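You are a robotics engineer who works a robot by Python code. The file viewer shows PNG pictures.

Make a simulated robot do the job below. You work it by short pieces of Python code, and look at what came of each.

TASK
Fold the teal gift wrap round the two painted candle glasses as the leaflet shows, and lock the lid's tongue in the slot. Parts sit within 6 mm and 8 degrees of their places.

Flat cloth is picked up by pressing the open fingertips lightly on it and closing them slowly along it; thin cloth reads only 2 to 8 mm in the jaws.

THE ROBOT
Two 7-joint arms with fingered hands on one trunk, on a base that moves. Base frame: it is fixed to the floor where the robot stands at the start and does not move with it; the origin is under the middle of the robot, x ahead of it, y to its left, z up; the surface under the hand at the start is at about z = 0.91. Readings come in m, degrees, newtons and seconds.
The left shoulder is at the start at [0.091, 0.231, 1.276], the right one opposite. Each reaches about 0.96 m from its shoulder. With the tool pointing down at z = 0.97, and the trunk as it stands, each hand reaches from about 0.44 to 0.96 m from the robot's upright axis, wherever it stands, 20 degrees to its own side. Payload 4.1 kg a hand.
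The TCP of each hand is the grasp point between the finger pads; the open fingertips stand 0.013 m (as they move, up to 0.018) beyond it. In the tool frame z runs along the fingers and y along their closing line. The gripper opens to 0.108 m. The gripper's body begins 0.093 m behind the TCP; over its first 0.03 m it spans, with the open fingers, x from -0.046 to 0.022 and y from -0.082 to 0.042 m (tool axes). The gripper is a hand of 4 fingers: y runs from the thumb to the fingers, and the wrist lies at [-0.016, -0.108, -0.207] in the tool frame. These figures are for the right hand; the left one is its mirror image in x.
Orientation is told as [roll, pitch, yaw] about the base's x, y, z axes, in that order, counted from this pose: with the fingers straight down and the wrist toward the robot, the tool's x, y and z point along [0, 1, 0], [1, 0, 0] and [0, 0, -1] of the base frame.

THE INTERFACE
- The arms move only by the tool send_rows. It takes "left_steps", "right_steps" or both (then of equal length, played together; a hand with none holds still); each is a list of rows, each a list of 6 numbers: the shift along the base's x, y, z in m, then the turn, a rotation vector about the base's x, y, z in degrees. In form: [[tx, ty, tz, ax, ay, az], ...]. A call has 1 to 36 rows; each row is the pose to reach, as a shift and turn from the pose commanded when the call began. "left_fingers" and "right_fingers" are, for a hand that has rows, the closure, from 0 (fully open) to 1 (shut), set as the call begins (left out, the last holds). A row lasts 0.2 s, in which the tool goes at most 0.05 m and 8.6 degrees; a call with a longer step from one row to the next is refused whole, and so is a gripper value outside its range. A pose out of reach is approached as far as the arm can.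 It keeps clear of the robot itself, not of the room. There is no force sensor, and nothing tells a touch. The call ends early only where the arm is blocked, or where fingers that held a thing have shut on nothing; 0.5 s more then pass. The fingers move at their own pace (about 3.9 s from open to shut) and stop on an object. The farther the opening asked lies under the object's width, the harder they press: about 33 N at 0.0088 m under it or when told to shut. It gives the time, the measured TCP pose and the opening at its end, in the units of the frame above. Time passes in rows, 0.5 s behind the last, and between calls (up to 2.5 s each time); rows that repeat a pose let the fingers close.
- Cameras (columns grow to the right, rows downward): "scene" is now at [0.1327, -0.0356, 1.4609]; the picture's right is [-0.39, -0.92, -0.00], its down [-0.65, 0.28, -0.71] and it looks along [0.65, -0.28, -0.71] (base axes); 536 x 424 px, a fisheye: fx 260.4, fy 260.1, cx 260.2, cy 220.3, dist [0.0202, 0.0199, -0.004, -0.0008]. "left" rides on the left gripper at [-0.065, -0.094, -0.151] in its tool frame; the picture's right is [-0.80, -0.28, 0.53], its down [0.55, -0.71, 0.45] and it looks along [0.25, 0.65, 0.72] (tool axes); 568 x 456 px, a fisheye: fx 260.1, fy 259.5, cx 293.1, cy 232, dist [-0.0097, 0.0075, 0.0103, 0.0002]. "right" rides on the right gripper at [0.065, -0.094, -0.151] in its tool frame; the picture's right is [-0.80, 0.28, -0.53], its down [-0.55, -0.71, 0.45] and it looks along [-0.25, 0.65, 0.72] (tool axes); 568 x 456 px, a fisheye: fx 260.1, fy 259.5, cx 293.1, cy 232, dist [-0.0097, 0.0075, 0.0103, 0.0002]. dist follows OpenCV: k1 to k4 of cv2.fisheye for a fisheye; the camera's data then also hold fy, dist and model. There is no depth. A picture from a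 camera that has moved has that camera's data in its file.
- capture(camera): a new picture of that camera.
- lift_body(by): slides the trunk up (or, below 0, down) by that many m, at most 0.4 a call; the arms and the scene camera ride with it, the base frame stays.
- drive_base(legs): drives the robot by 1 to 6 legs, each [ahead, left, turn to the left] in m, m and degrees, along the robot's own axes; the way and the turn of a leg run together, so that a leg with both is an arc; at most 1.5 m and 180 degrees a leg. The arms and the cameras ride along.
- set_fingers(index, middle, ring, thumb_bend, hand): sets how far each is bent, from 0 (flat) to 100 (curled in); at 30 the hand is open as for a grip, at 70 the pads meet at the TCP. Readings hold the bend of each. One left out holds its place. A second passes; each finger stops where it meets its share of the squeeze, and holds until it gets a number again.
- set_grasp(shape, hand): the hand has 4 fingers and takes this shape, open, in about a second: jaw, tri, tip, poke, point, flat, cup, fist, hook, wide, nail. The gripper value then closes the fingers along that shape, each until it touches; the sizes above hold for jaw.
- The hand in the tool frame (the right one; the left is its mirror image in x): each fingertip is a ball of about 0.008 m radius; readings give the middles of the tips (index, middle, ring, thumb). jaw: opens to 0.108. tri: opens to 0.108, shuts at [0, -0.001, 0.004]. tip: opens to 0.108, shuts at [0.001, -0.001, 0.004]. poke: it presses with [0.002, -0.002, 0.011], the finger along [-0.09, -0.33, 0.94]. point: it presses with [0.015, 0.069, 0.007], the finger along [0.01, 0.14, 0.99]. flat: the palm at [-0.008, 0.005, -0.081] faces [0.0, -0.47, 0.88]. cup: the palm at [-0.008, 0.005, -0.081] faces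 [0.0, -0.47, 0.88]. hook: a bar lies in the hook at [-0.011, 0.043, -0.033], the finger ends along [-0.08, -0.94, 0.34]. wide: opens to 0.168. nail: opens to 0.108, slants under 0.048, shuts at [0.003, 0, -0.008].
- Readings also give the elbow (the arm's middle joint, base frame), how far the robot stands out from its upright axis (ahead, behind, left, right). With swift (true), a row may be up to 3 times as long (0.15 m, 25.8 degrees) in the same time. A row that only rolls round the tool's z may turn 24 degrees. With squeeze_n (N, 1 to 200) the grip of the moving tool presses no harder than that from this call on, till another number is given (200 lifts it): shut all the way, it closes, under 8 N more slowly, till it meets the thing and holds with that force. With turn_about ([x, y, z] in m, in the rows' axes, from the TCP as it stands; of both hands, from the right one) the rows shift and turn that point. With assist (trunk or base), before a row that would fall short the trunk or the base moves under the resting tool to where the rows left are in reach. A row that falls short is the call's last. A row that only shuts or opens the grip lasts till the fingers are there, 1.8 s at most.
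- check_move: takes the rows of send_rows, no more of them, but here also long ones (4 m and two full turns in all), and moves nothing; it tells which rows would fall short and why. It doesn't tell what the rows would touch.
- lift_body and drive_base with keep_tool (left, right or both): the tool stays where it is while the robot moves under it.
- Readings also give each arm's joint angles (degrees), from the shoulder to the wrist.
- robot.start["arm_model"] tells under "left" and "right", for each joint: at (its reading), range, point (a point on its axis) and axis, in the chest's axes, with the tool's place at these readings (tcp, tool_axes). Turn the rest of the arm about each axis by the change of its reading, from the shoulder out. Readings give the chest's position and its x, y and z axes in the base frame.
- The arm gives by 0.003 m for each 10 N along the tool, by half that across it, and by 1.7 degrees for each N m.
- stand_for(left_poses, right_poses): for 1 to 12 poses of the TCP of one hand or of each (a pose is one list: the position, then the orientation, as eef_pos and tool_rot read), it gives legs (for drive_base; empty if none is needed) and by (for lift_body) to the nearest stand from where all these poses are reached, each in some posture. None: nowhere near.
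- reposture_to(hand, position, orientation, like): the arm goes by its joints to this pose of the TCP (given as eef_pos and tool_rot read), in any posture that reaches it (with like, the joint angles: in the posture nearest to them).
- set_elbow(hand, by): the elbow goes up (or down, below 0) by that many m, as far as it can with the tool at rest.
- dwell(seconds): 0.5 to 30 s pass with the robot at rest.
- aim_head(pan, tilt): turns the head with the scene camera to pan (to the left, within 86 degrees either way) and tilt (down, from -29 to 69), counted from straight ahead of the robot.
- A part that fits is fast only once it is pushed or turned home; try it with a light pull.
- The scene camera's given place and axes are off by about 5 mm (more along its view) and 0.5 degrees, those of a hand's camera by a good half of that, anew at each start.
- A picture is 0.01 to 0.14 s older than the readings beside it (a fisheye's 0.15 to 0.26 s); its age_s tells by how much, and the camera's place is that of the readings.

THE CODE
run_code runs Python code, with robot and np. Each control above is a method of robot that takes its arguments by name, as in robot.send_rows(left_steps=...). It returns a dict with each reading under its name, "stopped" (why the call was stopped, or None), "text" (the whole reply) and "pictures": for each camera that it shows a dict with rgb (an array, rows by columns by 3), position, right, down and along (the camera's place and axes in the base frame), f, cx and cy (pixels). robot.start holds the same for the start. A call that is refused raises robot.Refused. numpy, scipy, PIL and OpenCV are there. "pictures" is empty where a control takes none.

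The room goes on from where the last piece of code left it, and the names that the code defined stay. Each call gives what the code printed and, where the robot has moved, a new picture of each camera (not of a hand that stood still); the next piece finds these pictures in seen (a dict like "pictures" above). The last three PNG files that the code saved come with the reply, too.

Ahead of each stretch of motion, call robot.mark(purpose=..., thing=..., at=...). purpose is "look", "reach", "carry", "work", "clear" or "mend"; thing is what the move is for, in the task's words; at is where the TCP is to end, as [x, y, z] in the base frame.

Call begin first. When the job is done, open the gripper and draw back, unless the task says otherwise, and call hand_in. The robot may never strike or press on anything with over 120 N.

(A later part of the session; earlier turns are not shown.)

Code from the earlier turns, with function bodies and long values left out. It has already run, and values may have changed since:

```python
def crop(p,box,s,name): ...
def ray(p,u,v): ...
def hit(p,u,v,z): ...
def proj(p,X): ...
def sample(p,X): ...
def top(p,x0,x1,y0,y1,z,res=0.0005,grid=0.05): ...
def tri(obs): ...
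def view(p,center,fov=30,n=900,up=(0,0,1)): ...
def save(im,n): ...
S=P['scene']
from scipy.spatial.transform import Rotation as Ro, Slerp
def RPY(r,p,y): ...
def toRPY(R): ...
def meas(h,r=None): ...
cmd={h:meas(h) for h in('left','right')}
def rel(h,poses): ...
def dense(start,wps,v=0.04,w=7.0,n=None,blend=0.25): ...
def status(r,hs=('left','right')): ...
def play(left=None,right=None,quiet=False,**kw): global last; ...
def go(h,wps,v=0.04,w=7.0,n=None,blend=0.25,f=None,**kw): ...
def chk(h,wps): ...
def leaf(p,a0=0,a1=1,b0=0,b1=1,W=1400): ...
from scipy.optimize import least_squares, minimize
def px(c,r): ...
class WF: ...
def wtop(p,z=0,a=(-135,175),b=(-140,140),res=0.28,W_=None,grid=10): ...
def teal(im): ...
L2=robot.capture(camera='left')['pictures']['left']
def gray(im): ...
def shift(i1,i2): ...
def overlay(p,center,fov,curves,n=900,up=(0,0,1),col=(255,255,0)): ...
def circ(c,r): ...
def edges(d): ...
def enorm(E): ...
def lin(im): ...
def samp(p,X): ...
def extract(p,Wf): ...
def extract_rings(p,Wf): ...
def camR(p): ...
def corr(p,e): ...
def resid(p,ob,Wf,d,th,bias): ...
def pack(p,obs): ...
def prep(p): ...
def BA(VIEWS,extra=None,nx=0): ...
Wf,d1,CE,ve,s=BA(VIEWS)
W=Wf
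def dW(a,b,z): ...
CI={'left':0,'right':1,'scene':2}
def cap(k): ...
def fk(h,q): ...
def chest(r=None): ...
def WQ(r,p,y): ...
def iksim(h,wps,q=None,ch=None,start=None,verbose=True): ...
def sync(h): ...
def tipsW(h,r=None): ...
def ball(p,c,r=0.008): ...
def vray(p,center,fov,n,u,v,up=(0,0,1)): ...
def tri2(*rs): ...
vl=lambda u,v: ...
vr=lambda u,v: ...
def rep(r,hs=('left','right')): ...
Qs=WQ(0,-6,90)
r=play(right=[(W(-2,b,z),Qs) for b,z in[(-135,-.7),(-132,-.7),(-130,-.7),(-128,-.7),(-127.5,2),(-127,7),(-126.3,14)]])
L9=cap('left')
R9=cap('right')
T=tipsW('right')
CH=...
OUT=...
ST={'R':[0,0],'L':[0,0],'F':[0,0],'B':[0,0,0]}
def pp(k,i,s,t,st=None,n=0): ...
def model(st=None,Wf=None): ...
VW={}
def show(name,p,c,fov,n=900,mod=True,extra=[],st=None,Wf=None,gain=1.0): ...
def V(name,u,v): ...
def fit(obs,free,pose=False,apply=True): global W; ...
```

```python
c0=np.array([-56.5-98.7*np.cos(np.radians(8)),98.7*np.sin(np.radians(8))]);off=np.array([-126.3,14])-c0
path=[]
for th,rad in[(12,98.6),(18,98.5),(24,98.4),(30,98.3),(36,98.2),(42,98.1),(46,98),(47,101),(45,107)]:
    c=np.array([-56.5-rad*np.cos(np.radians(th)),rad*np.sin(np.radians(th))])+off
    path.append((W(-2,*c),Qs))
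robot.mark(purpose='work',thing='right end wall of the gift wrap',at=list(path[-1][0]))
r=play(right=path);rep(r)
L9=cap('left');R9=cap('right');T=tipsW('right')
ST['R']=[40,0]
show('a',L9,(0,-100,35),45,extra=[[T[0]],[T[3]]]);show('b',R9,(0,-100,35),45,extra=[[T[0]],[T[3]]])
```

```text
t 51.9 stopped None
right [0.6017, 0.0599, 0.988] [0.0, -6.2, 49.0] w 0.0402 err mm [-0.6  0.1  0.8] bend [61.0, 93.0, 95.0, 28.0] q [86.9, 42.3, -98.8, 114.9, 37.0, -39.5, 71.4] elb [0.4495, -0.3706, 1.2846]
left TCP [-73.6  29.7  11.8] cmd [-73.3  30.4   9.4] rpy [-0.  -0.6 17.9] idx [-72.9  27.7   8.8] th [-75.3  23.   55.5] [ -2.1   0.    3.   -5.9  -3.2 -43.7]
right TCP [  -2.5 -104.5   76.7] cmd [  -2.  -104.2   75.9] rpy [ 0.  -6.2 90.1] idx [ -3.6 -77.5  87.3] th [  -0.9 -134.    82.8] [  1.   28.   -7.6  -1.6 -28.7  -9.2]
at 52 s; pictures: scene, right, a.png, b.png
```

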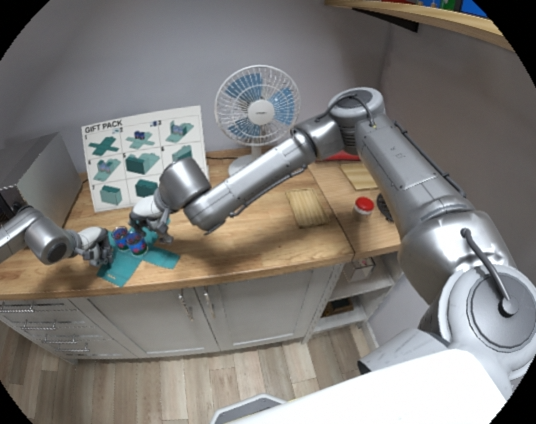

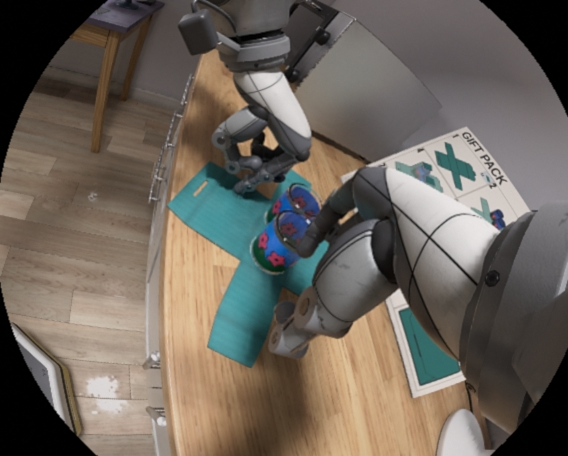

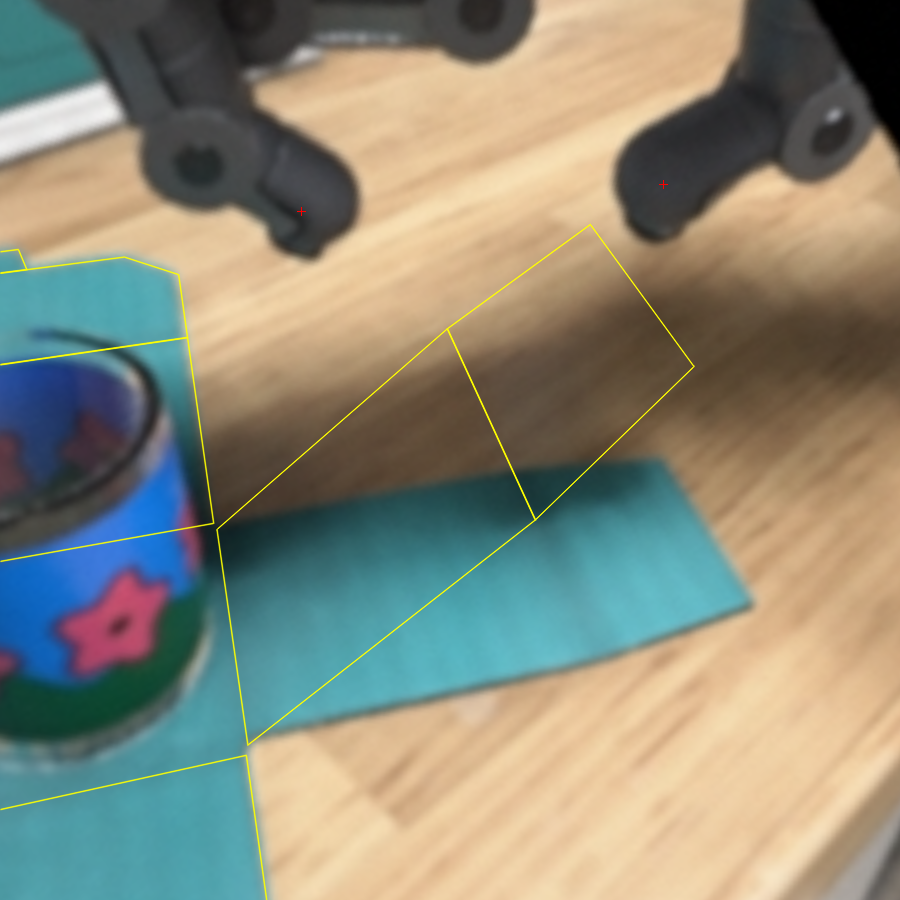

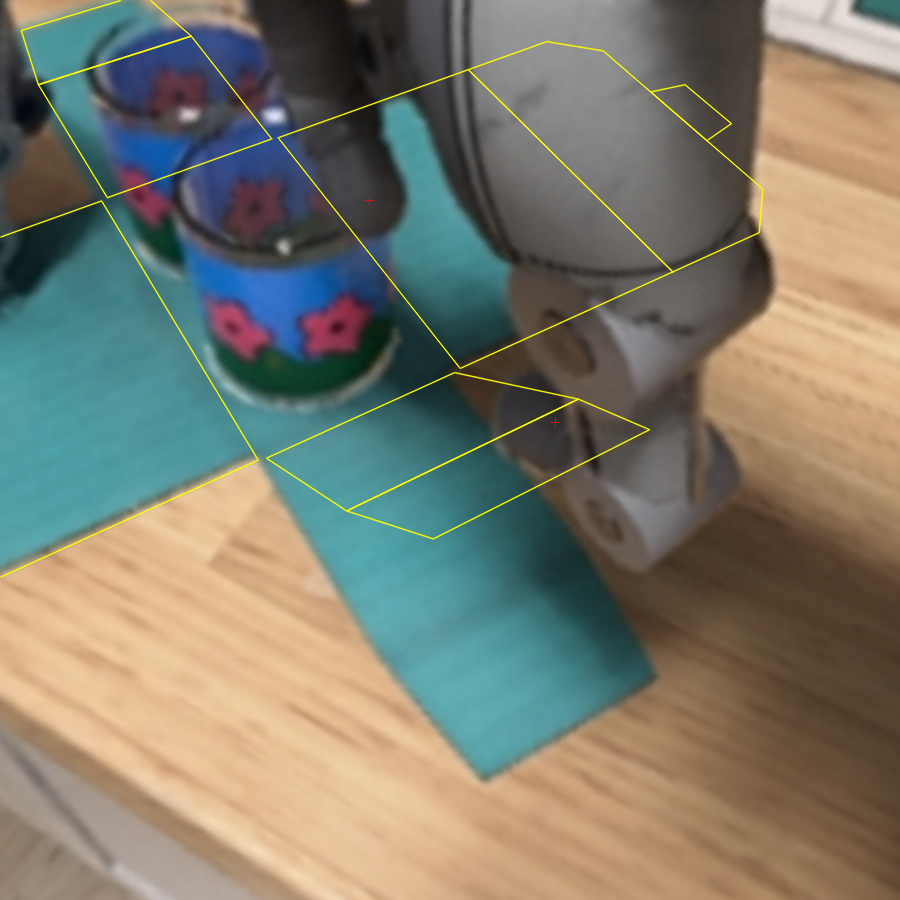

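```python
ST['R']=[0,0]
fit([(('R',1,33.6,-22.5),V('a',753,603)),(('R',1,33.6,22.5),V('a',665,458)),(('R',0,-.5,-27.3),V('a',250,738)),(('R',0,-.5,27.3),V('a',220,520)),
     (('R',1,33.6,-22.5),V('b',485,778)),(('R',1,33.6,22.5),V('b',657,675)),(('R',0,-.5,-27.3),V('b',258,456))],[('R',0)],True,False)
robot.mark(purpose='mend',thing='right end wall of the gift wrap',at=list(W(-2,-137,0)))
path=dense(cmd['right'],[(W(-2,-135,45),Qs),(W(-2,-137,-0.5),Qs)],v=0.025,blend=0.15)
path+=[(W(-2,b,z),Qs) for b,z in[(-134,-.9),(-131,-.9),(-128.5,-.9),(-127.5,0),(-126.8,5)]]
def arcR(l): return [(W(-2,*(np.array([-56.5-rad*np.cos(np.radians(th)),rad*np.sin(np.radians(th))])+off)),Qs) for th,rad in l]
path+=arcR([(8,98.0),(13,97.5),(19,96.9),(25,96.3),(29,95.9)])
r=play(right=path);rep(r)
L9=cap('left');R9=cap('right');T=tipsW('right')
ST['R']=[25,10]
show('a',L9,(0,-100,35),45,extra=[[T[0]],[T[3]]]);show('b',R9,(0,-100,35),45,extra=[[T[0]],[T[3]]])
```

```text
[ 2.2  1.2  0.4 -1.1] res [1.2 0.8 2.2 2.2 0.5 2.  1.6]
t 55.6 stopped None
right [0.596, 0.0534, 0.9588] [0.1, -6.2, 49.0] w 0.0401 err mm [-0.9 -0.2  0.8] bend [61.0, 93.0, 95.0, 30.0] q [83.8, 41.9, -99.5, 114.3, 32.8, -39.2, 72.5] elb [0.4504, -0.3732, 1.261]
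left TCP [-73.5  29.5  12.3] cmd [-73.3  30.4   9.4] rpy [-0.  -0.7 17.8] idx [-70.   28.3   8.8] th [-75.3  22.8  56. ] [ -2.2   3.    3.6  -5.9  -3.2 -43.7]
right TCP [  -2.6 -113.2   47.5] cmd [  -2.  -112.4   46.8] rpy [ 0.1 -6.2 90.1] idx [ -3.6 -86.2  58.1] th [  -1.6 -142.4   53.4] [  1.   28.   -7.6  -0.9 -28.4  -9. ]
at 56 s; pictures: scene, right, a.png, b.png
```

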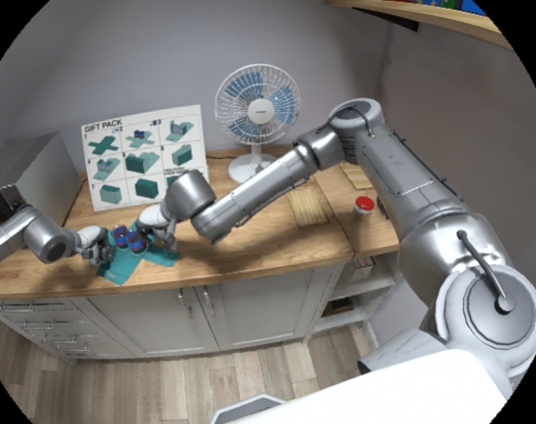

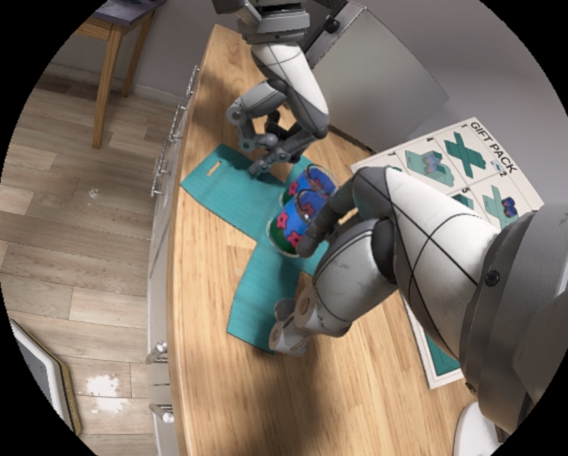

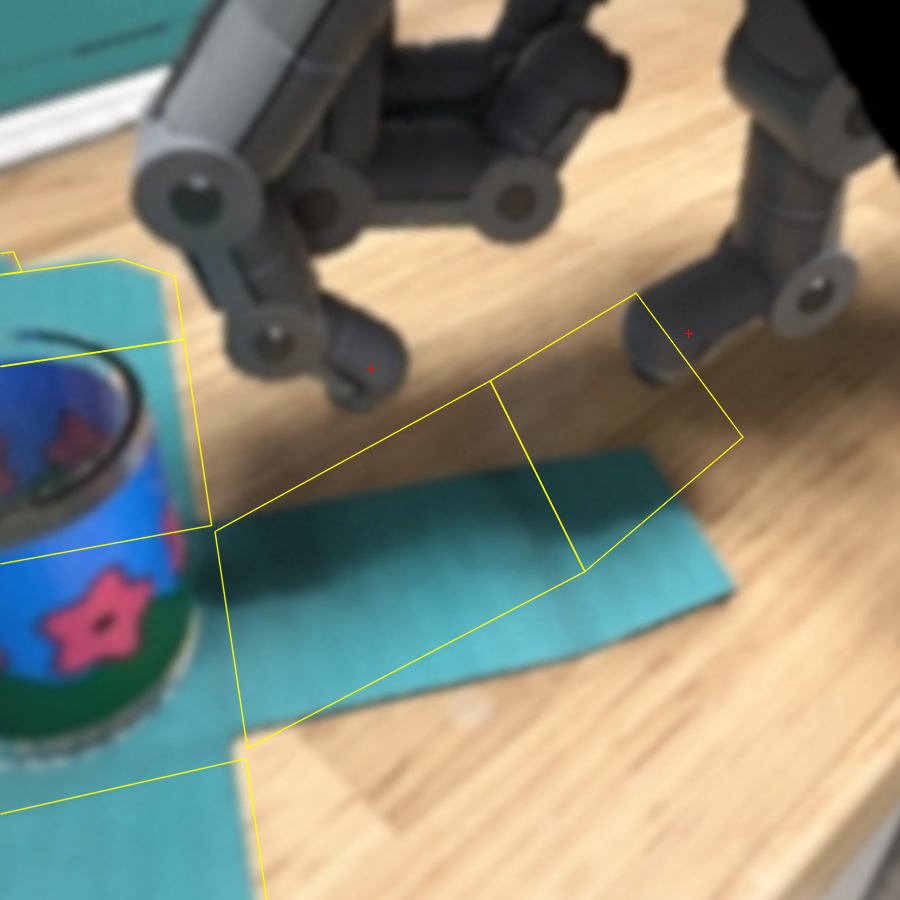

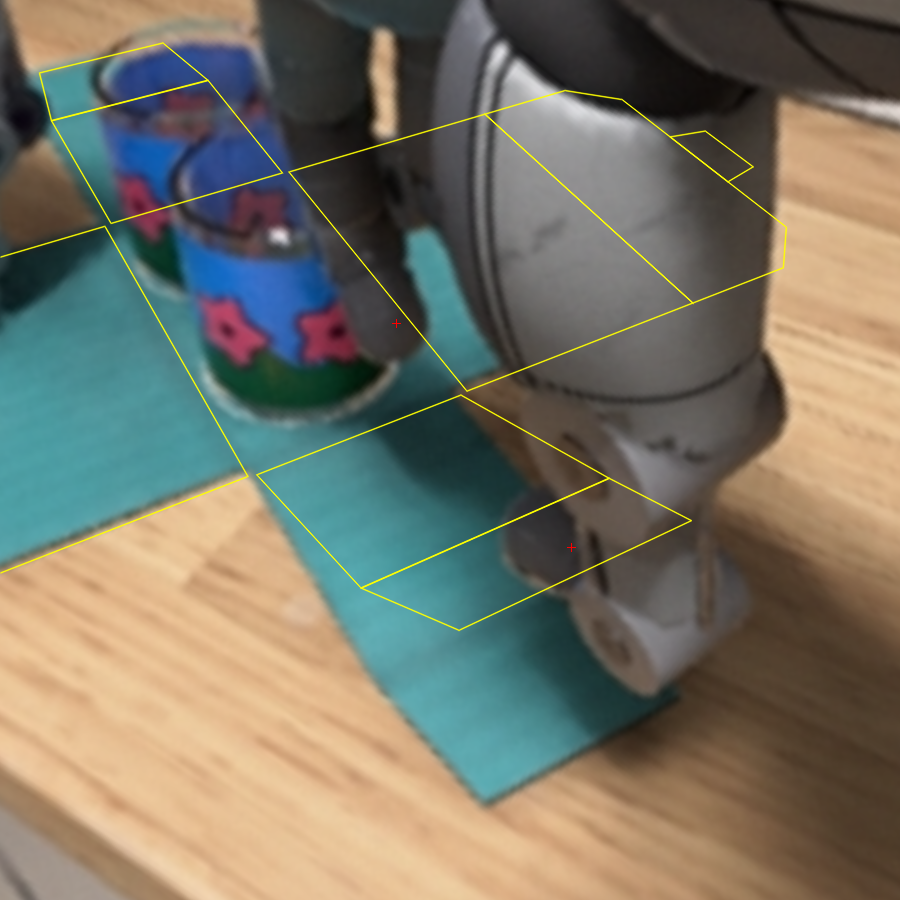

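```python
ST['R']=[0,0]
fit([(('R',1,33.6,-22.5),V('a',735,592)),(('R',1,33.6,22.5),V('a',646,448)),(('R',0,-.5,-27.3),V('a',233,738)),(('R',1,0,-27.3),V('a',585,653)),(('B',1,31.8,-56),V('a',159,277)),
     (('R',1,33.6,-22.5),V('b',486,802)),(('R',1,33.6,22.5),V('b',679,695)),(('R',0,-.5,-27.3),V('b',245,466))],[('R',0),('R',1)],True,False)
print('table legs',hit(R9,105,150,0),hit(R9,140,100,0))
rows=[(W(0,-147,20),WQ(0,0,0)),(W(0,-147,0),WQ(0,0,0))]
for th in(10,20,30,40,50,60): rows.append((W(0,-53.5-93*np.cos(np.radians(th)),93*np.sin(np.radians(th))),WQ(-th,0,0)))
iksim('right',rows)
print();iksim('left',rows)
rowsL=[(W(0,0,120),WQ(0,0,0)),(W(0,153,0),WQ(0,0,0))]+[(W(0,59.5+93*np.cos(np.radians(th)),93*np.sin(np.radians(th))),WQ(th,0,0)) for th in(20,40,60)]
for bx,by,hd in[(0.16,0.42,-30),(0.17,0.55,-41)]:
    print(bx,by,hd);ch=(np.array([bx,by,1.25]),Ro.from_euler('z',hd,degrees=True).as_matrix())
    iksim('right',rows[1::2],ch=ch);iksim('left',rowsL,ch=ch)
```

```text
[ 3.9 -5.4 -0.1  3.3  0.5] res [1.9 0.8 2.4 0.5 0.2 0.7 1.8 1.7]
table legs [0.4462 1.231  0.    ] [0.645  1.8245 0.    ]
right [   0. -147.   20.] [  76.   22.  -85.  108.   51. -110.  141.]  elb [ 0.46 -0.26  1.17] e 0.0
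right [   0. -147.    0.] [  74.   21.  -87.  106.   50. -109.  141.]  elb [ 0.46 -0.25  1.16] e 0.0
right [   0. -145.   16.] [  78.   17.  -85.  100.   58. -113.  134.]  elb [ 0.47 -0.22  1.18] e 0.0
right [  -0. -141.   32.] [  82.   13.  -85.   91.   66. -118.  127.] OUT elb [ 0.47 -0.19  1.2 ] e 0.0
right [   0. -134.   46.] [  85.    8.  -86.   80.   71. -121.  118.] OUT elb [ 0.46 -0.15  1.21] e 0.0
right [  -0. -125.   60.] [  88.    1.  -88.   66.   74. -124.  106.] OUT elb [ 0.45 -0.1   1.21] e 0.0
right [   0. -113.   71.] [  90.  -10.  -94.   45.   74. -125.   90.] OUT elb [ 0.42 -0.04  1.21] e 0.0
right [  -0. -100.   81.] [  94.  -11. -101.   45.   79. -126.   80.] OUT elb [ 0.45 -0.12  1.2 ] e 0.186

left [   0. -147.   20.] [  69.   46.  -72.  103. -121.   53. -143.]  elb [0.42 0.43 1.2 ] e 0.0
left [   0. -147.    0.] [  68.   45.  -73.  102. -123.   52. -143.]  elb [0.42 0.42 1.18] e 0.0
left [   0. -145.   16.] [  66.   48.  -71.   98. -109.   45. -152.]  elb [0.41 0.44 1.18] e 0.0
left [  -0. -141.   32.] [  62.   49.  -68.   93.  -93.   42. -164.]  elb [0.39 0.46 1.17] e 0.0
left [   0. -134.   46.] [  58.   49.  -64.   89.  -79.   44. -175.] OUT elb [0.38 0.46 1.15] e 0.0
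left [  -0. -125.   60.] [  53.   48.  -59.   83.  -67.   48. -184.] OUT elb [0.37 0.46 1.12] e 0.0
left [   0. -113.   71.] [  50.   45.  -54.   78.  -58.   53. -189.] OUT elb [0.36 0.45 1.1 ] e 0.0
left [  -0. -100.   81.] [  47.   43.  -51.   71.  -49.   59. -193.] OUT elb [0.36 0.44 1.08] e 0.0
0.16 0.42 -30
right [   0. -147.    0.] [ 70.  52. -96. 128.  29. -83. 115.]  elb [ 0.28 -0.17  1.21] e 0.0
right [  -0. -141.   32.] [  80.   42.  -98.  125.   45. -100.  109.]  elb [ 0.35 -0.13  1.25] e 0.0
right [  -0. -125.   60.] [  87.   30. -100.  116.   58. -114.  102.]  elb [ 0.42 -0.07  1.26] e 0.0
right [  -0. -100.   81.] [  91.   18. -104.  102.   66. -123.   92.] OUT elb [0.47 0.01 1.26] e 0.0
left [  0.   0. 120.] [  79.   41.  -67.  106. -126.   81. -110.]  elb [0.73 0.53 1.25] e 0.0
left [ -0. 153.   0.] [  64.   57.  -71.  104. -132.   60. -120.]  elb [0.73 0.66 1.2 ] e 0.0
left [  0. 147.  32.] [  73.   49.  -76.  107. -138.   82. -120.]  elb [0.74 0.59 1.23] e 0.0
left [ -0. 131.  60.] [  81.   38.  -83.  105. -143.  100. -122.]  elb [0.73 0.5  1.25] e 0.0
left [ -0. 106.  81.] [  87.   26.  -90.   98. -146.  114. -127.]  elb [0.7  0.42 1.26] e 0.0
0.17 0.55 -41
right [   0. -147.    0.] [ 74.  51. -97. 112.  34. -64.  99.]  elb [ 0.19 -0.05  1.23] e 0.0
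right [  -0. -141.   32.] [  84.   42. -102.  111.   42.  -82.   93.]  elb [ 0.26 -0.02  1.27] e 0.0
right [  -0. -125.   60.] [  91.   30. -106.  104.   50.  -97.   87.]  elb [0.33 0.03 1.29] e 0.0
right [  -0. -100.   81.] [  94.   17. -111.   94.   56. -108.   78.]  elb [0.4  0.09 1.28] e 0.0
left [  0.   0. 120.] [  80.   38.  -67.   93. -127.   82. -108.]  elb [0.74 0.52 1.25] e 0.0
left [ -0. 153.   0.] [  65.   54.  -70.   98. -133.   65. -113.]  elb [0.77 0.65 1.2 ] e 0.0
left [  0. 147.  32.] [  75.   46.  -76.   97. -137.   85. -116.]  elb [0.76 0.58 1.23] e 0.0
left [ -0. 131.  60.] [  83.   35.  -83.   91. -139.  100. -121.]  elb [0.73 0.5  1.25] e 0.0
left [ -0. 106.  81.] [  88.   22.  -91.   81. -142.  111. -129.]  elb [0.68 0.42 1.26] e 0.0
at 56 s; pictures: none, as the robot has not moved
```

```python
b=hit(S,55,244,0.91);d=ray(S,16,187);o=S['position'];t=np.linalg.norm((b-o)[:2])/np.linalg.norm(d[:2]);print('oven front corner',b,o+d*t)
robot.mark(purpose='look',thing='floor on the way to the gift wrap',at=list(cmd['right'][0]))
r=robot.aim_head(pan=80,tilt=55);last=r
Sx=robot.capture(camera='scene')['pictures']['scene']
save(top(Sx,-0.7,0.9,-0.1,1.5,0.0,0.002,0.2),'a.png')
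```

```text
oven front corner [0.8039 0.4237 0.91  ] [0.8042 0.4234 1.1544]
at 58 s; pictures: scene, a.png
```

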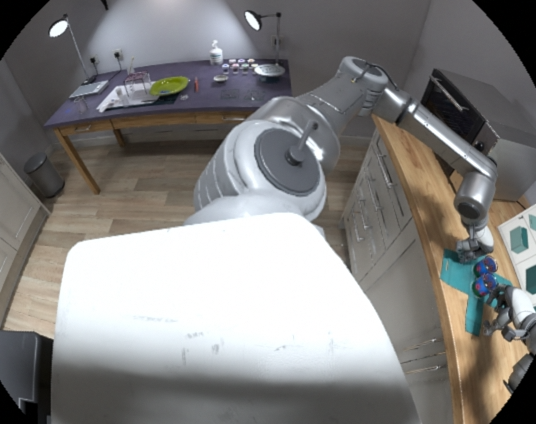

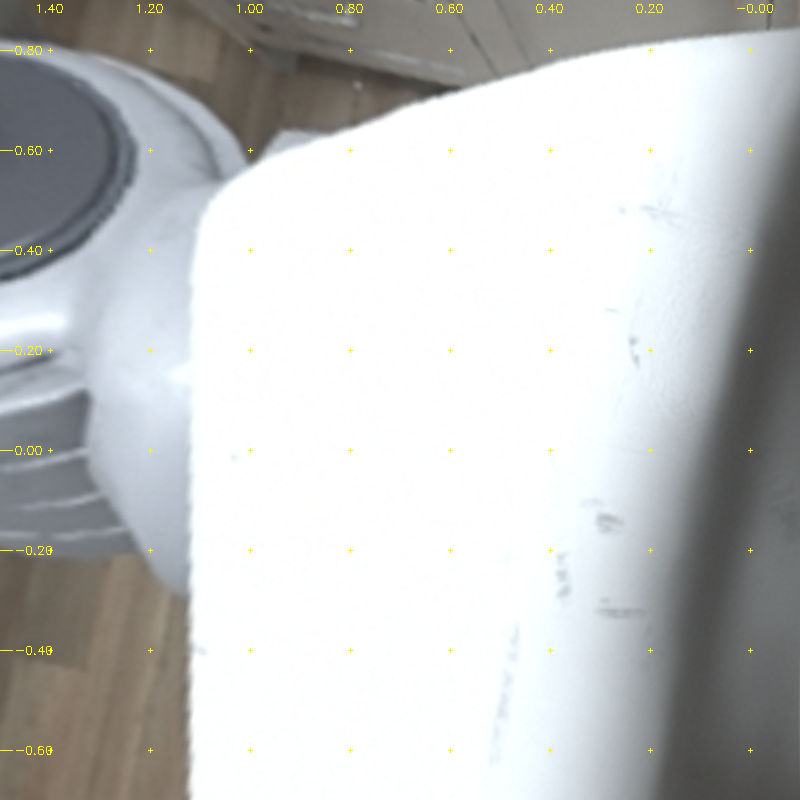

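```python
save(top(R9,-0.5,0.9,-0.4,1.5,0.0,0.002,0.2),'a.png')
print(hit(Sx,43,130,0.75),hit(Sx,250,110,0.75))
save(top(L2,0.5,1.1,0.2,1.1,0.91,0.001,0.1),'b.png')
for bx,by,hd in[(0.15,0.52,-38),(0.16,0.56,-41)]:
    print(bx,by,hd);ch=(np.array([bx,by,1.25]),Ro.from_euler('z',hd,degrees=True).as_matrix())
    iksim('right',rows[1::2]+[(W(150,0,10),WQ(0,0,90)),(W(150,0,10),WQ(0,0,0)),(W(0,-40,45),WQ(55,0,0)),(W(-125,-50,0),WQ(0,-20,40))],ch=ch);iksim('left',rowsL+[(W(130,50,10),WQ(0,0,-45))],ch=ch)
```

```text
[-1.1176  1.5083  0.75  ] [0.217  1.2287 0.75  ]
0.15 0.52 -38
right [   0. -147.    0.] [ 74.  50. -96. 114.  33. -67. 102.]  elb [ 0.2  -0.08  1.23] e 0.0
right [  -0. -141.   32.] [  84.   41. -101.  112.   44.  -85.   96.]  elb [ 0.28 -0.04  1.27] e 0.0
right [  -0. -125.   60.] [  90.   29. -105.  104.   52. -100.   89.]  elb [0.35 0.01 1.28] e 0.0
right [  -0. -100.   81.] [  94.   16. -110.   93.   58. -110.   80.]  elb [0.4  0.08 1.28] e 0.0
right [150.   0.  10.] [ 78.   9. -51.  24.  97. -71. -67.]  elb [0.36 0.05 1.16] e 0.046
right [150.   0.  10.] [ 90. -24. -64. -29.  72. -39.  21.] OUT elb [0.45 0.33 1.21] e 0.0
right [ -0. -40.  45.] [104. -10. -26. -78. 145. -69. -58.] OUT elb [0.46 0.26 1.33] e 0.0
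right [-125.  -50.    0.] [ 108.  -39.  -37. -104.  163.  -74. -112.] OUT elb [0.43 0.44 1.26] e 0.0
left [  0.   0. 120.] [  80.   39.  -67.   94. -126.   80. -111.]  elb [0.73 0.53 1.25] e 0.0
left [ -0. 153.   0.] [  65.   54.  -70.   97. -132.   62. -117.]  elb [0.74 0.66 1.2 ] e 0.0
left [  0. 147.  32.] [  75.   46.  -76.   97. -137.   82. -119.]  elb [0.74 0.59 1.23] e 0.0
left [ -0. 131.  60.] [  83.   36.  -83.   92. -140.   98. -123.]  elb [0.72 0.51 1.25] e 0.0
left [ -0. 106.  81.] [  88.   24.  -91.   84. -143.  110. -130.]  elb [0.68 0.43 1.26] e 0.0
left [130.  50.  10.] [  68.   30.  -61.   47.  -90.   49. -208.] OUT elb [0.7  0.51 1.16] e 0.0
0.16 0.56 -41
right [   0. -147.    0.] [ 75.  50. -97. 110.  35. -62.  98.]  elb [ 0.19 -0.04  1.23] e 0.0
right [  -0. -141.   32.] [  84.   41. -102.  108.   43.  -80.   92.]  elb [ 0.26 -0.01  1.27] e 0.0
right [  -0. -125.   60.] [  91.   30. -106.  102.   50.  -95.   85.]  elb [0.33 0.04 1.29] e 0.0
right [  -0. -100.   81.] [  95.   17. -112.   91.   56. -106.   77.]  elb [0.39 0.11 1.28] e 0.0
right [150.   0.  10.] [ 95.  -2. -45. -17.  94. -78. -90.] OUT elb [0.45 0.4  1.3 ] e 0.345
right [150.   0.  10.] [  88.  -21. -429.  -23.   75.  -40.   20.] OUT elb [0.45 0.33 1.2 ] e 0.0
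right [ -0. -40.  45.] [ 102.   -9. -389.  -73.  143.  -70.  -55.] OUT elb [0.45 0.27 1.32] e 0.0
right [-125.  -50.    0.] [ 105.  -35. -400. -100.  160.  -76. -113.] OUT elb [0.44 0.44 1.26] e 0.0
left [  0.   0. 120.] [  81.   37.  -67.   90. -127.   80. -110.]  elb [0.73 0.53 1.25] e 0.0
left [ -0. 153.   0.] [  66.   53.  -70.   95. -133.   63. -115.]  elb [0.76 0.65 1.2 ] e 0.0
left [  0. 147.  32.] [  76.   45.  -76.   94. -136.   83. -117.]  elb [0.75 0.58 1.23] e 0.0
left [ -0. 131.  60.] [  83.   34.  -83.   88. -139.   99. -122.]  elb [0.72 0.5  1.25] e 0.0
left [ -0. 106.  81.] [  88.   22.  -91.   78. -142.  109. -130.]  elb [0.67 0.43 1.26] e 0.0
left [130.  50.  10.] [  68.   29.  -60.   43.  -92.   49. -207.] OUT elb [0.71 0.51 1.16] e 0.0
at 58 s; pictures: a.png, b.png
```

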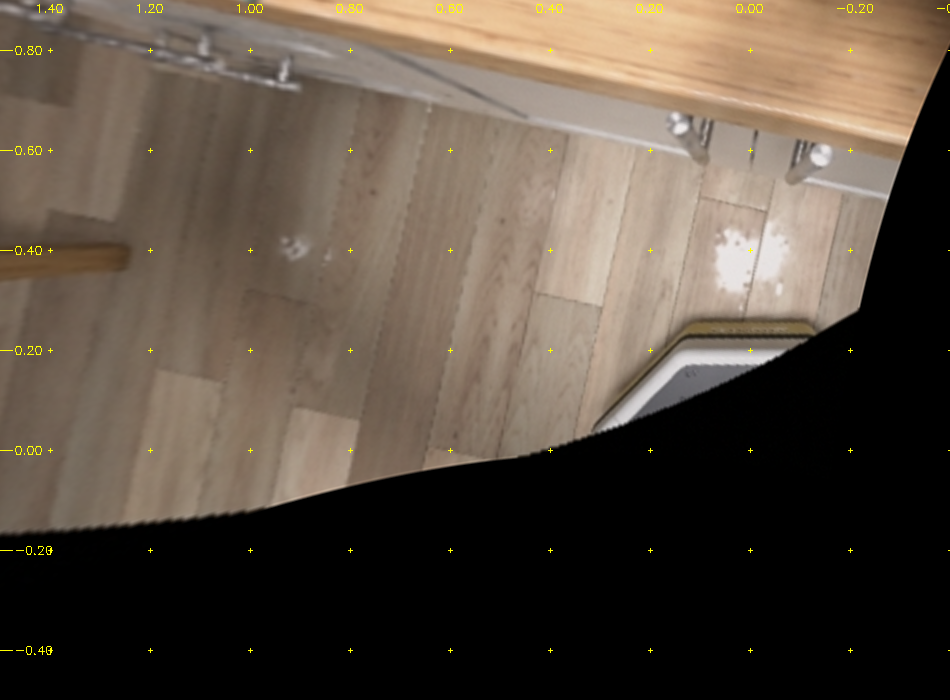

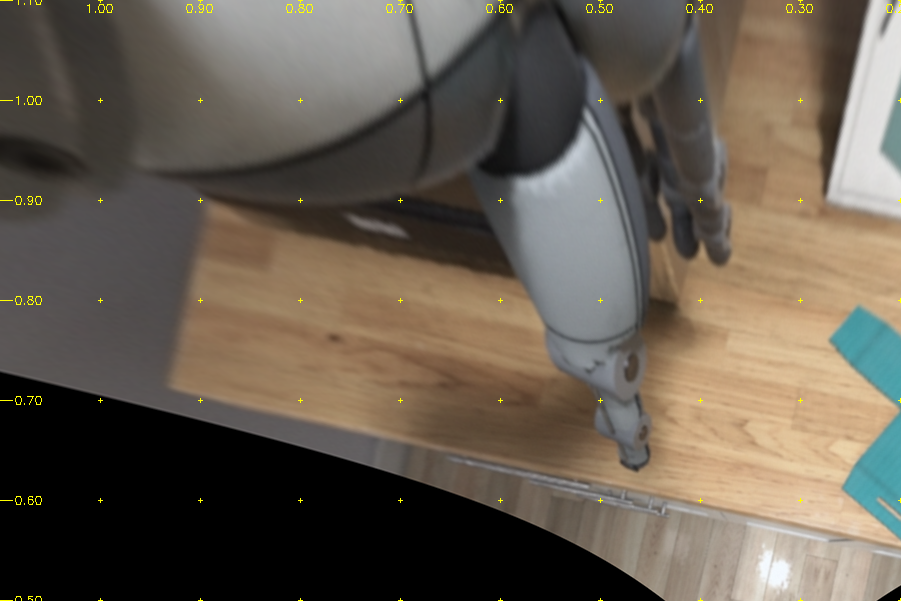

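```python
W=WF((W.c+dW(0,3.2,0))[:2],W.yaw+0.3,W.c[2])
B1=np.array([0.16,0.46,0]);H1=-34;x0,y0,h0=last['robot x, y, heading']
Rz=lambda a:Ro.from_euler('z',a,degrees=True).as_matrix()
def back(p,Q): return np.array([x0,y0,0])+Rz(h0-H1)@(p-B1),Rz(h0-H1)@Q
tl=back(W(0,150,100),WQ(0,0,0));tr=back(W(0,-150,70),WQ(0,0,0));print(tl[0],tr[0])
robot.mark(purpose='reach',thing='end walls of the gift wrap',at=list(W(0,-150,70)))
a=dense(cmd['left'],[(cmd['left'][0]+[0,0,0.07],cmd['left'][1]),tl],n=10);b=dense(cmd['right'],[tr],n=10)
r=play(left=a,right=b,right_fingers=0.56)
dth=H1-h0;v=Rz(-h0-dth/2)@(B1-[x0,y0,0])/np.sinc(dth/360);print(v)
r=robot.drive_base(legs=[[float(v[0]),float(v[1]),float(dth)]]);last=r;print(r['text'])
sync('left');sync('right');rep(r)
```

```text
[0.6277 0.1686 1.0113] [ 0.5919 -0.1293  0.9813]
t 60.3 stopped None
left [0.628, 0.1688, 1.0107] [0.1, 0.1, -7.1] w 0.0 err mm [ 0.3  0.2 -0.6] bend [71.0, 93.0, 95.0, 100.0] q [73.3, 62.0, -68.0, 107.1, -121.3, 67.0, -120.1] elb [0.375, 0.4929, 1.266]
right [0.5893, -0.1309, 0.9826] [0.1, 0.2, -6.6] w 0.0482 err mm [-2.6 -1.6  1.3] bend [58.0, 93.0, 95.0, 31.0] q [81.0, 56.4, -95.1, 130.0, 39.7, -78.2, 109.2] elb [0.4023, -0.4575, 1.2774]
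[0.014  0.4938 0.    ]
time_s: 63.4
left_eef_pos: [0.771, 0.2487, 1.01]
left_tool_rot: [0.2, 0.1, -40.8]
left_width: 0.0
left_shape: poke
left_bend: [71.0, 93.0, 95.0, 100.0]
left_fingertips: [[-0.0032, -0.001, 0.0028], [0.01, -0.0042, -0.0515], [0.0274, -0.0086, -0.0588], [-0.0059, -0.0032, -0.0437]]
left_joint angles: [73.4, 62.0, -68.0, 107.2, -121.3, 67.1, -120.1]
left_elbow: [0.7433, 0.6631, 1.2661]
right_eef_pos: [0.5734, 0.0217, 0.9817]
right_tool_rot: [0.1, 0.1, -40.4]
right_width: 0.0482
right_shape: nail
right_bend: [58.0, 93.0, 95.0, 31.0]
right_fingertips: [[0.0002, 0.0308, -0.0078], [-0.0093, -0.0039, -0.0509], [-0.0271, -0.0067, -0.0598], [-0.0017, -0.0319, -0.009]]
right_joint angles: [81.1, 56.5, -95.0, 130.0, 39.7, -78.2, 109.2]
right_elbow: [0.2344, -0.145, 1.2788]
trunk travel left (down, up): [-0.753, 0.187]
robot x, y, heading: [0.1529, 0.4585, -33.6]
stands out: [0.676, 0.289, 0.563, 0.537]
chest position: [0.1577, 0.4562, 1.2463]
chest axes: [[0.8318, -0.555, -0.0044], [0.555, 0.8318, 0.0008], [0.0032, -0.0031, 1.0]]
head pan, tilt: [80.0, 54.9]
left TCP [  1.9 145.8  98.7] cmd [  1.9 145.8  98.7] rpy [ 0.2  0.1 -0. ] idx [  0.9 142.6  95.9] th [ -1.2 139.8 142.4] [ -3.2  -1.    2.8  -5.9  -3.2 -43.7]
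right TCP [   0.4 -155.1   70.4] cmd [   0.4 -155.1   70.4] rpy [0.1 0.1 0.4] idx [  31.2 -154.7   78.2] th [ -31.5 -157.    79.5] [  0.2  30.8  -7.8  -1.7 -31.9  -9. ]
at 63 s; pictures: scene, right, left
```

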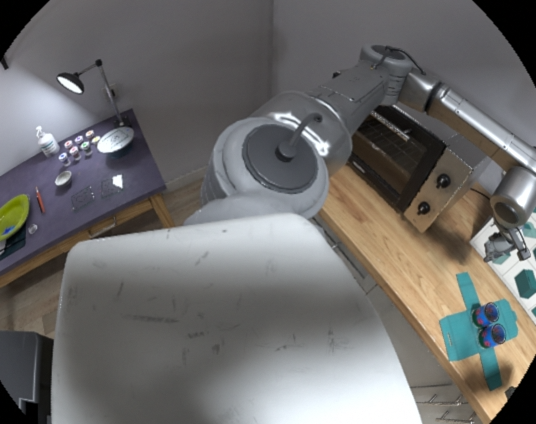

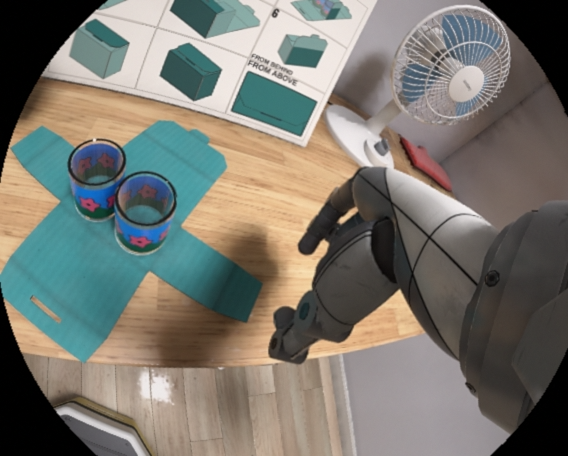

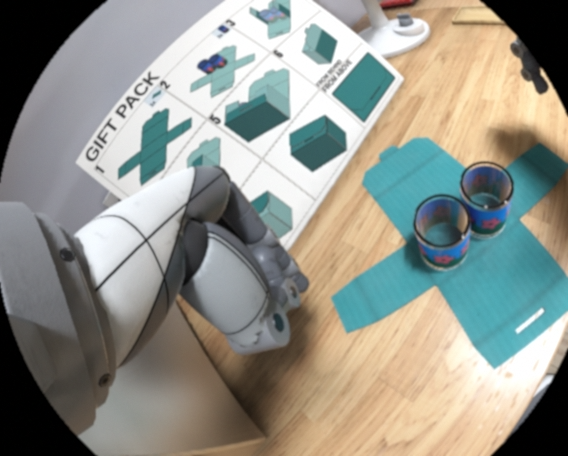

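```python
r=robot.aim_head(pan=2,tilt=50);last=r
raw={k:robot.capture(camera=k)['pictures'][k] for k in CI}
def wfit(p,skip=()):
    ob=prep(p);m=~np.isin(ob[0],skip)&(ob[0]<100);ob=(ob[0][m],ob[1][m])
    s=least_squares(lambda x:resid(p,ob,WF((W.c+dW(x[0],x[1],0))[:2],W.yaw+x[2],W.c[2]),d1,1,-0.1),np.zeros(3),loss='soft_l1',f_scale=0.4)
    return s.x,len(ob[0]),s.fun.std()
for k in CI: print(k,wfit(corr(raw[k],CE[CI[k]]),skip=range(17,22)))
show('a',corr(raw['right'],CE[1]),(0,-60,0),60);show('b',corr(raw['left'],CE[0]),(0,60,0),60)
```

```text
left (array([ 1.3439, -1.7147,  0.19  ]), 132, np.float64(0.26514416331105717))
right (array([ 2.0025, -0.6026,  0.3939]), 145, np.float64(0.8008006168169965))
scene (array([ 1.3955, -1.069 ,  0.4028]), 154, np.float64(0.29638027641879816))
at 65 s; pictures: scene, a.png, b.png
```

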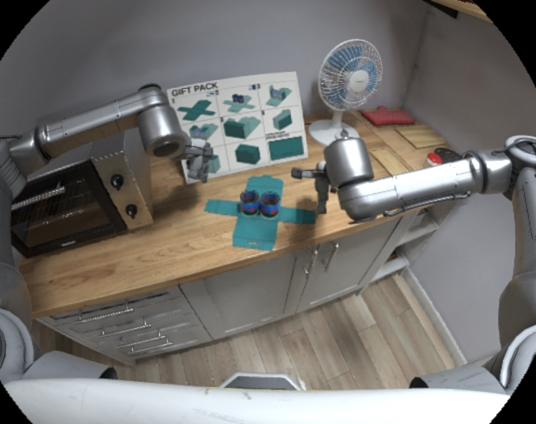

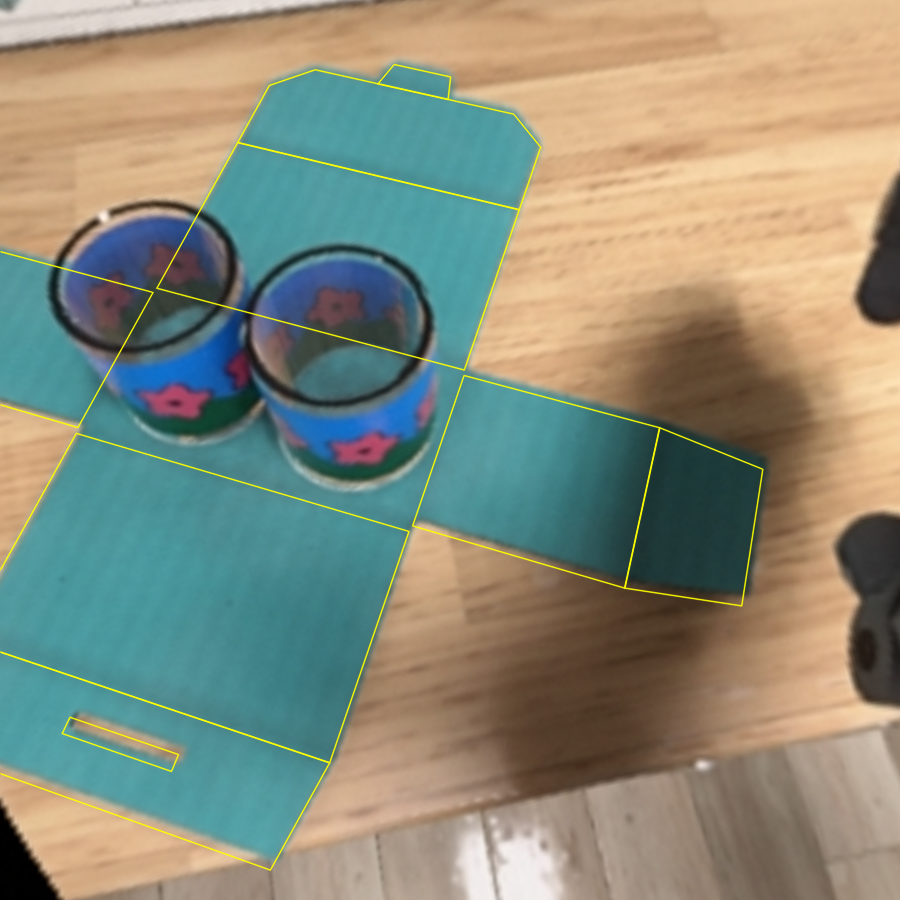

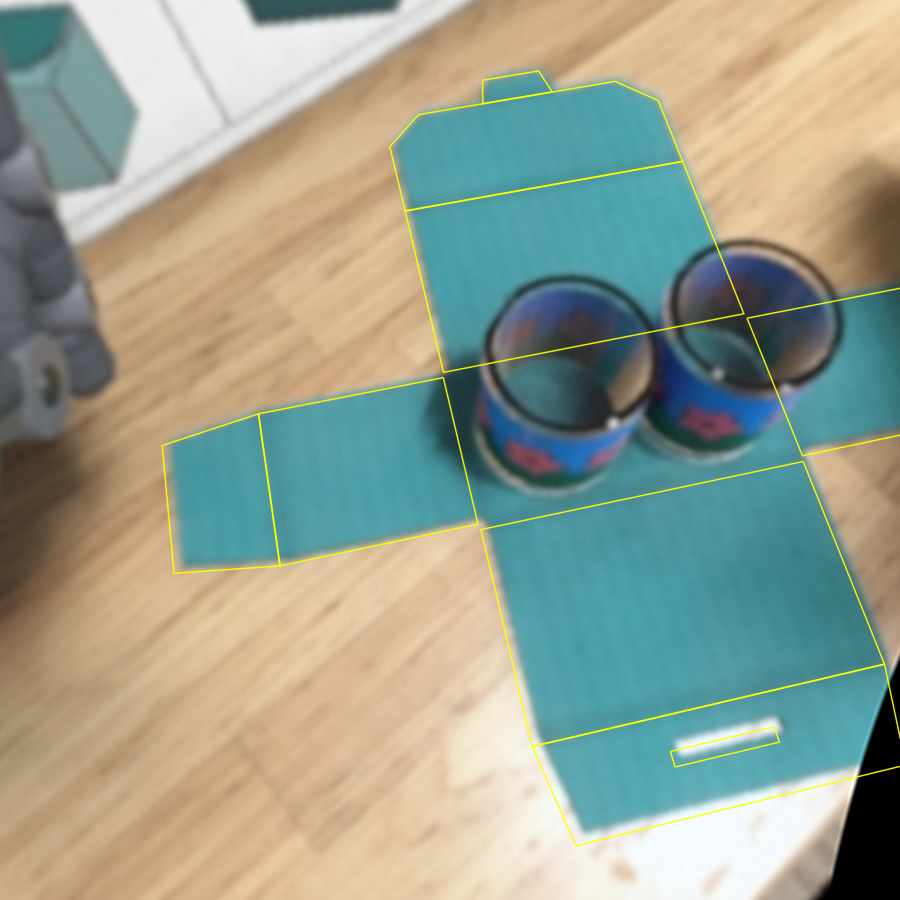

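```python
W=WF((W.c+dW(1.6,-1.2,0))[:2],W.yaw+0.3,W.c[2])
robot.mark(purpose='reach',thing='right end wall of the gift wrap',at=list(W(0,-147,-2.5)))
r=go('right',[(W(0,-147,-2.5),WQ(0,-1,0))],v=0.018);rep(r,['right'])
def look(c,fov=45,hs=('left','right'),n=900,mod=True,tips=True,gain=1.0):
    global PIC
    PIC={k:cap(k) for k in hs};ex=[[t] for h in('left','right') for t in tipsW(h)[[0,3]]] if tips else []
    for k,nm in zip(hs,'abc'):
        d=np.linalg.norm(PIC[k]['position']-W(*c));show(nm,PIC[k],c,2*np.degrees(np.arctan(np.tan(np.radians(fov/2))*0.22/d)),n,mod,ex,gain=gain)
look((0,-140,10),35)
```

```text
t 67.2 stopped None
right [0.5788, 0.0263, 0.9126] [0.1, -1.0, -40.5] w 0.048 err mm [-0.6  0.6  3.8] bend [58.0, 93.0, 95.0, 31.0] q [74.2, 51.6, -98.8, 124.5, 29.4, -76.7, 112.2] elb [0.2457, -0.1374, 1.226]
right TCP [  -0.9 -146.9    1.3] cmd [  -0.  -147.    -2.5] rpy [ 0.1 -1.  -0. ] idx [  29.8 -146.7    9.7] th [ -32.9 -148.6    9.8] [  0.2  30.8  -7.8  -1.7 -31.9  -9. ]
at 67 s; pictures: scene, right, a.png, b.png
```

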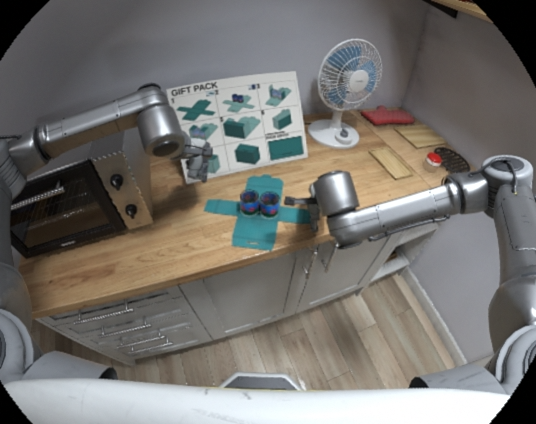

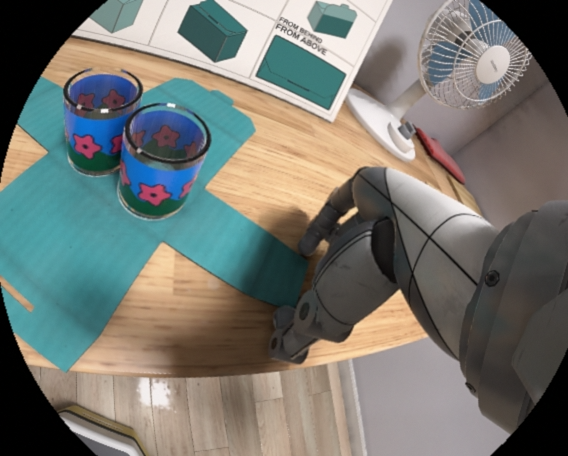

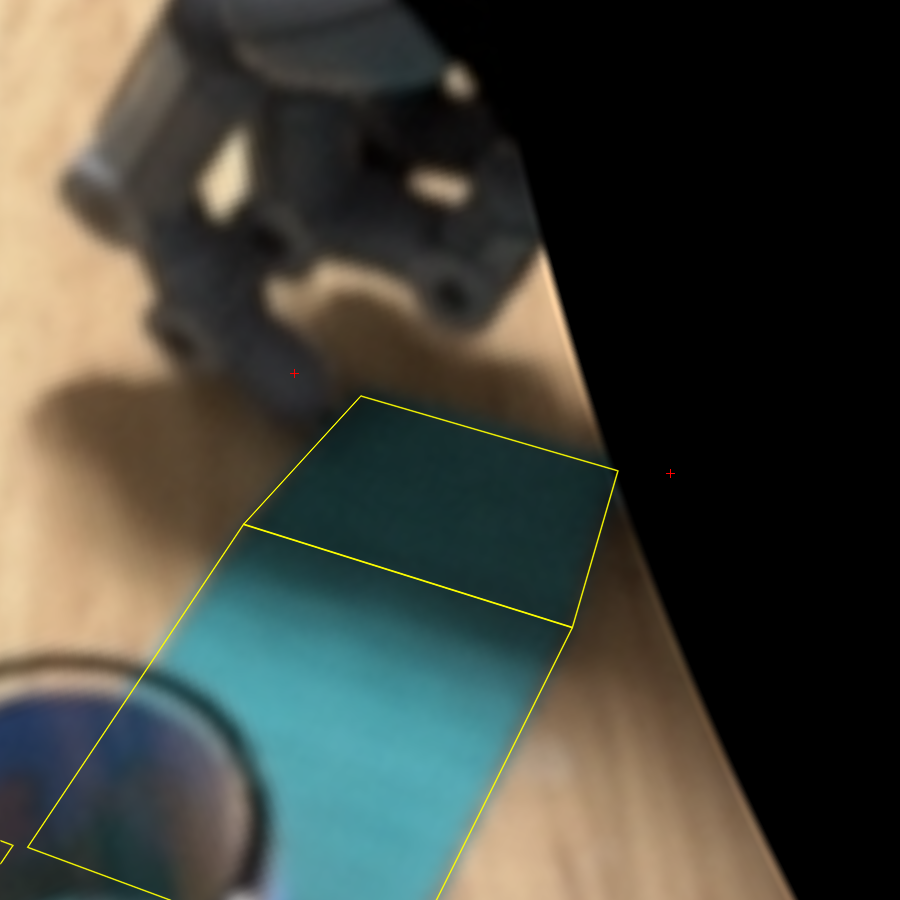

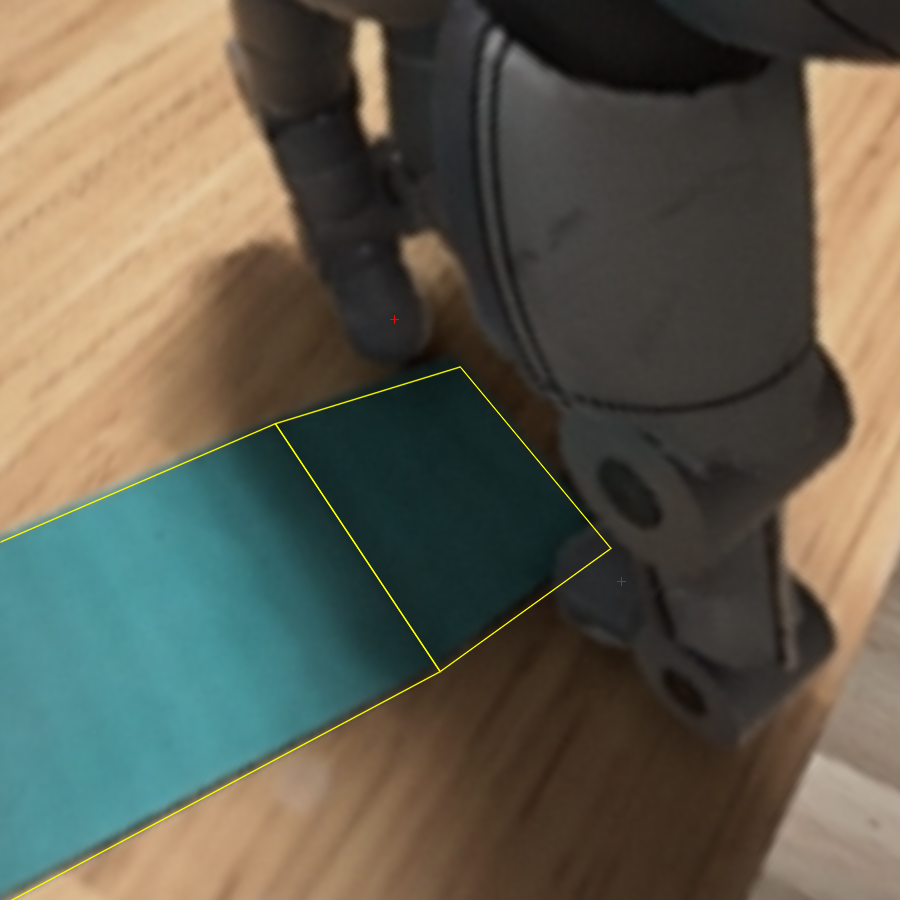

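```python
r=play(right=[(W(0.5,-147,-0.5),WQ(0,-1,0))],right_fingers=1.0,squeeze_n=5);rep(r,['right'])
def sidearc(sg,th,rad=90.5,h=1.0,a=0.5,lag=0):
    t=np.radians(th);return (W(a,sg*(56.5+rad*np.cos(t)-h*np.sin(t)),rad*np.sin(t)+h*np.cos(t)),W.R@Ro.from_euler('x',sg*(th-lag),degrees=True).as_matrix()@RPY(0,-1,0))
if r['right_width']>0.03:
    robot.mark(purpose='work',thing='right end wall of the gift wrap',at=list(sidearc(-1,50)[0]))
    r=play(right=[sidearc(-1,t) for t in(3,8,14,20,25)]);rep(r,['right'])
    ST['R']=[25,0]
look((0,-110,20),45)
```

```text
t 68.5 stopped None
right [0.5792, 0.0262, 0.9127] [0.1, -0.9, -40.5] w 0.0374 err mm [-0.6  0.9  1.9] bend [64.0, 96.0, 98.0, 29.0] q [74.3, 51.6, -98.7, 124.6, 29.7, -76.9, 112.2] elb [0.2489, -0.138, 1.2293]
right TCP [  -0.5 -146.7    1.4] cmd [   0.5 -147.    -0.5] rpy [ 0.1 -0.9 -0. ] idx [  25.4 -146.7    9.7] th [ -27.8 -147.1    9.9] [  0.1  26.   -7.9  -0.4 -27.2  -8.9]
t 70.2 stopped None
right [0.5851, 0.0343, 0.9533] [-25.0, -0.7, -40.0] w 0.0377 err mm [-0.5  2.2  2.9] bend [64.0, 99.0, 100.0, 29.0] q [86.5, 38.8, -101.6, 120.0, 48.0, -97.5, 103.7] elb [0.3403, -0.0852, 1.2742]
right TCP [  -1.3 -136.7   42. ] cmd [   0.5 -138.1   39.2] rpy [-25.   -0.7   0.5] idx [  25.3 -132.3   47.8] th [ -28.6 -133.6   49.9] [  1.5  26.7  -6.7  -0.4 -27.2  -8.9]
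at 70 s; pictures: scene, right, a.png, b.png
```

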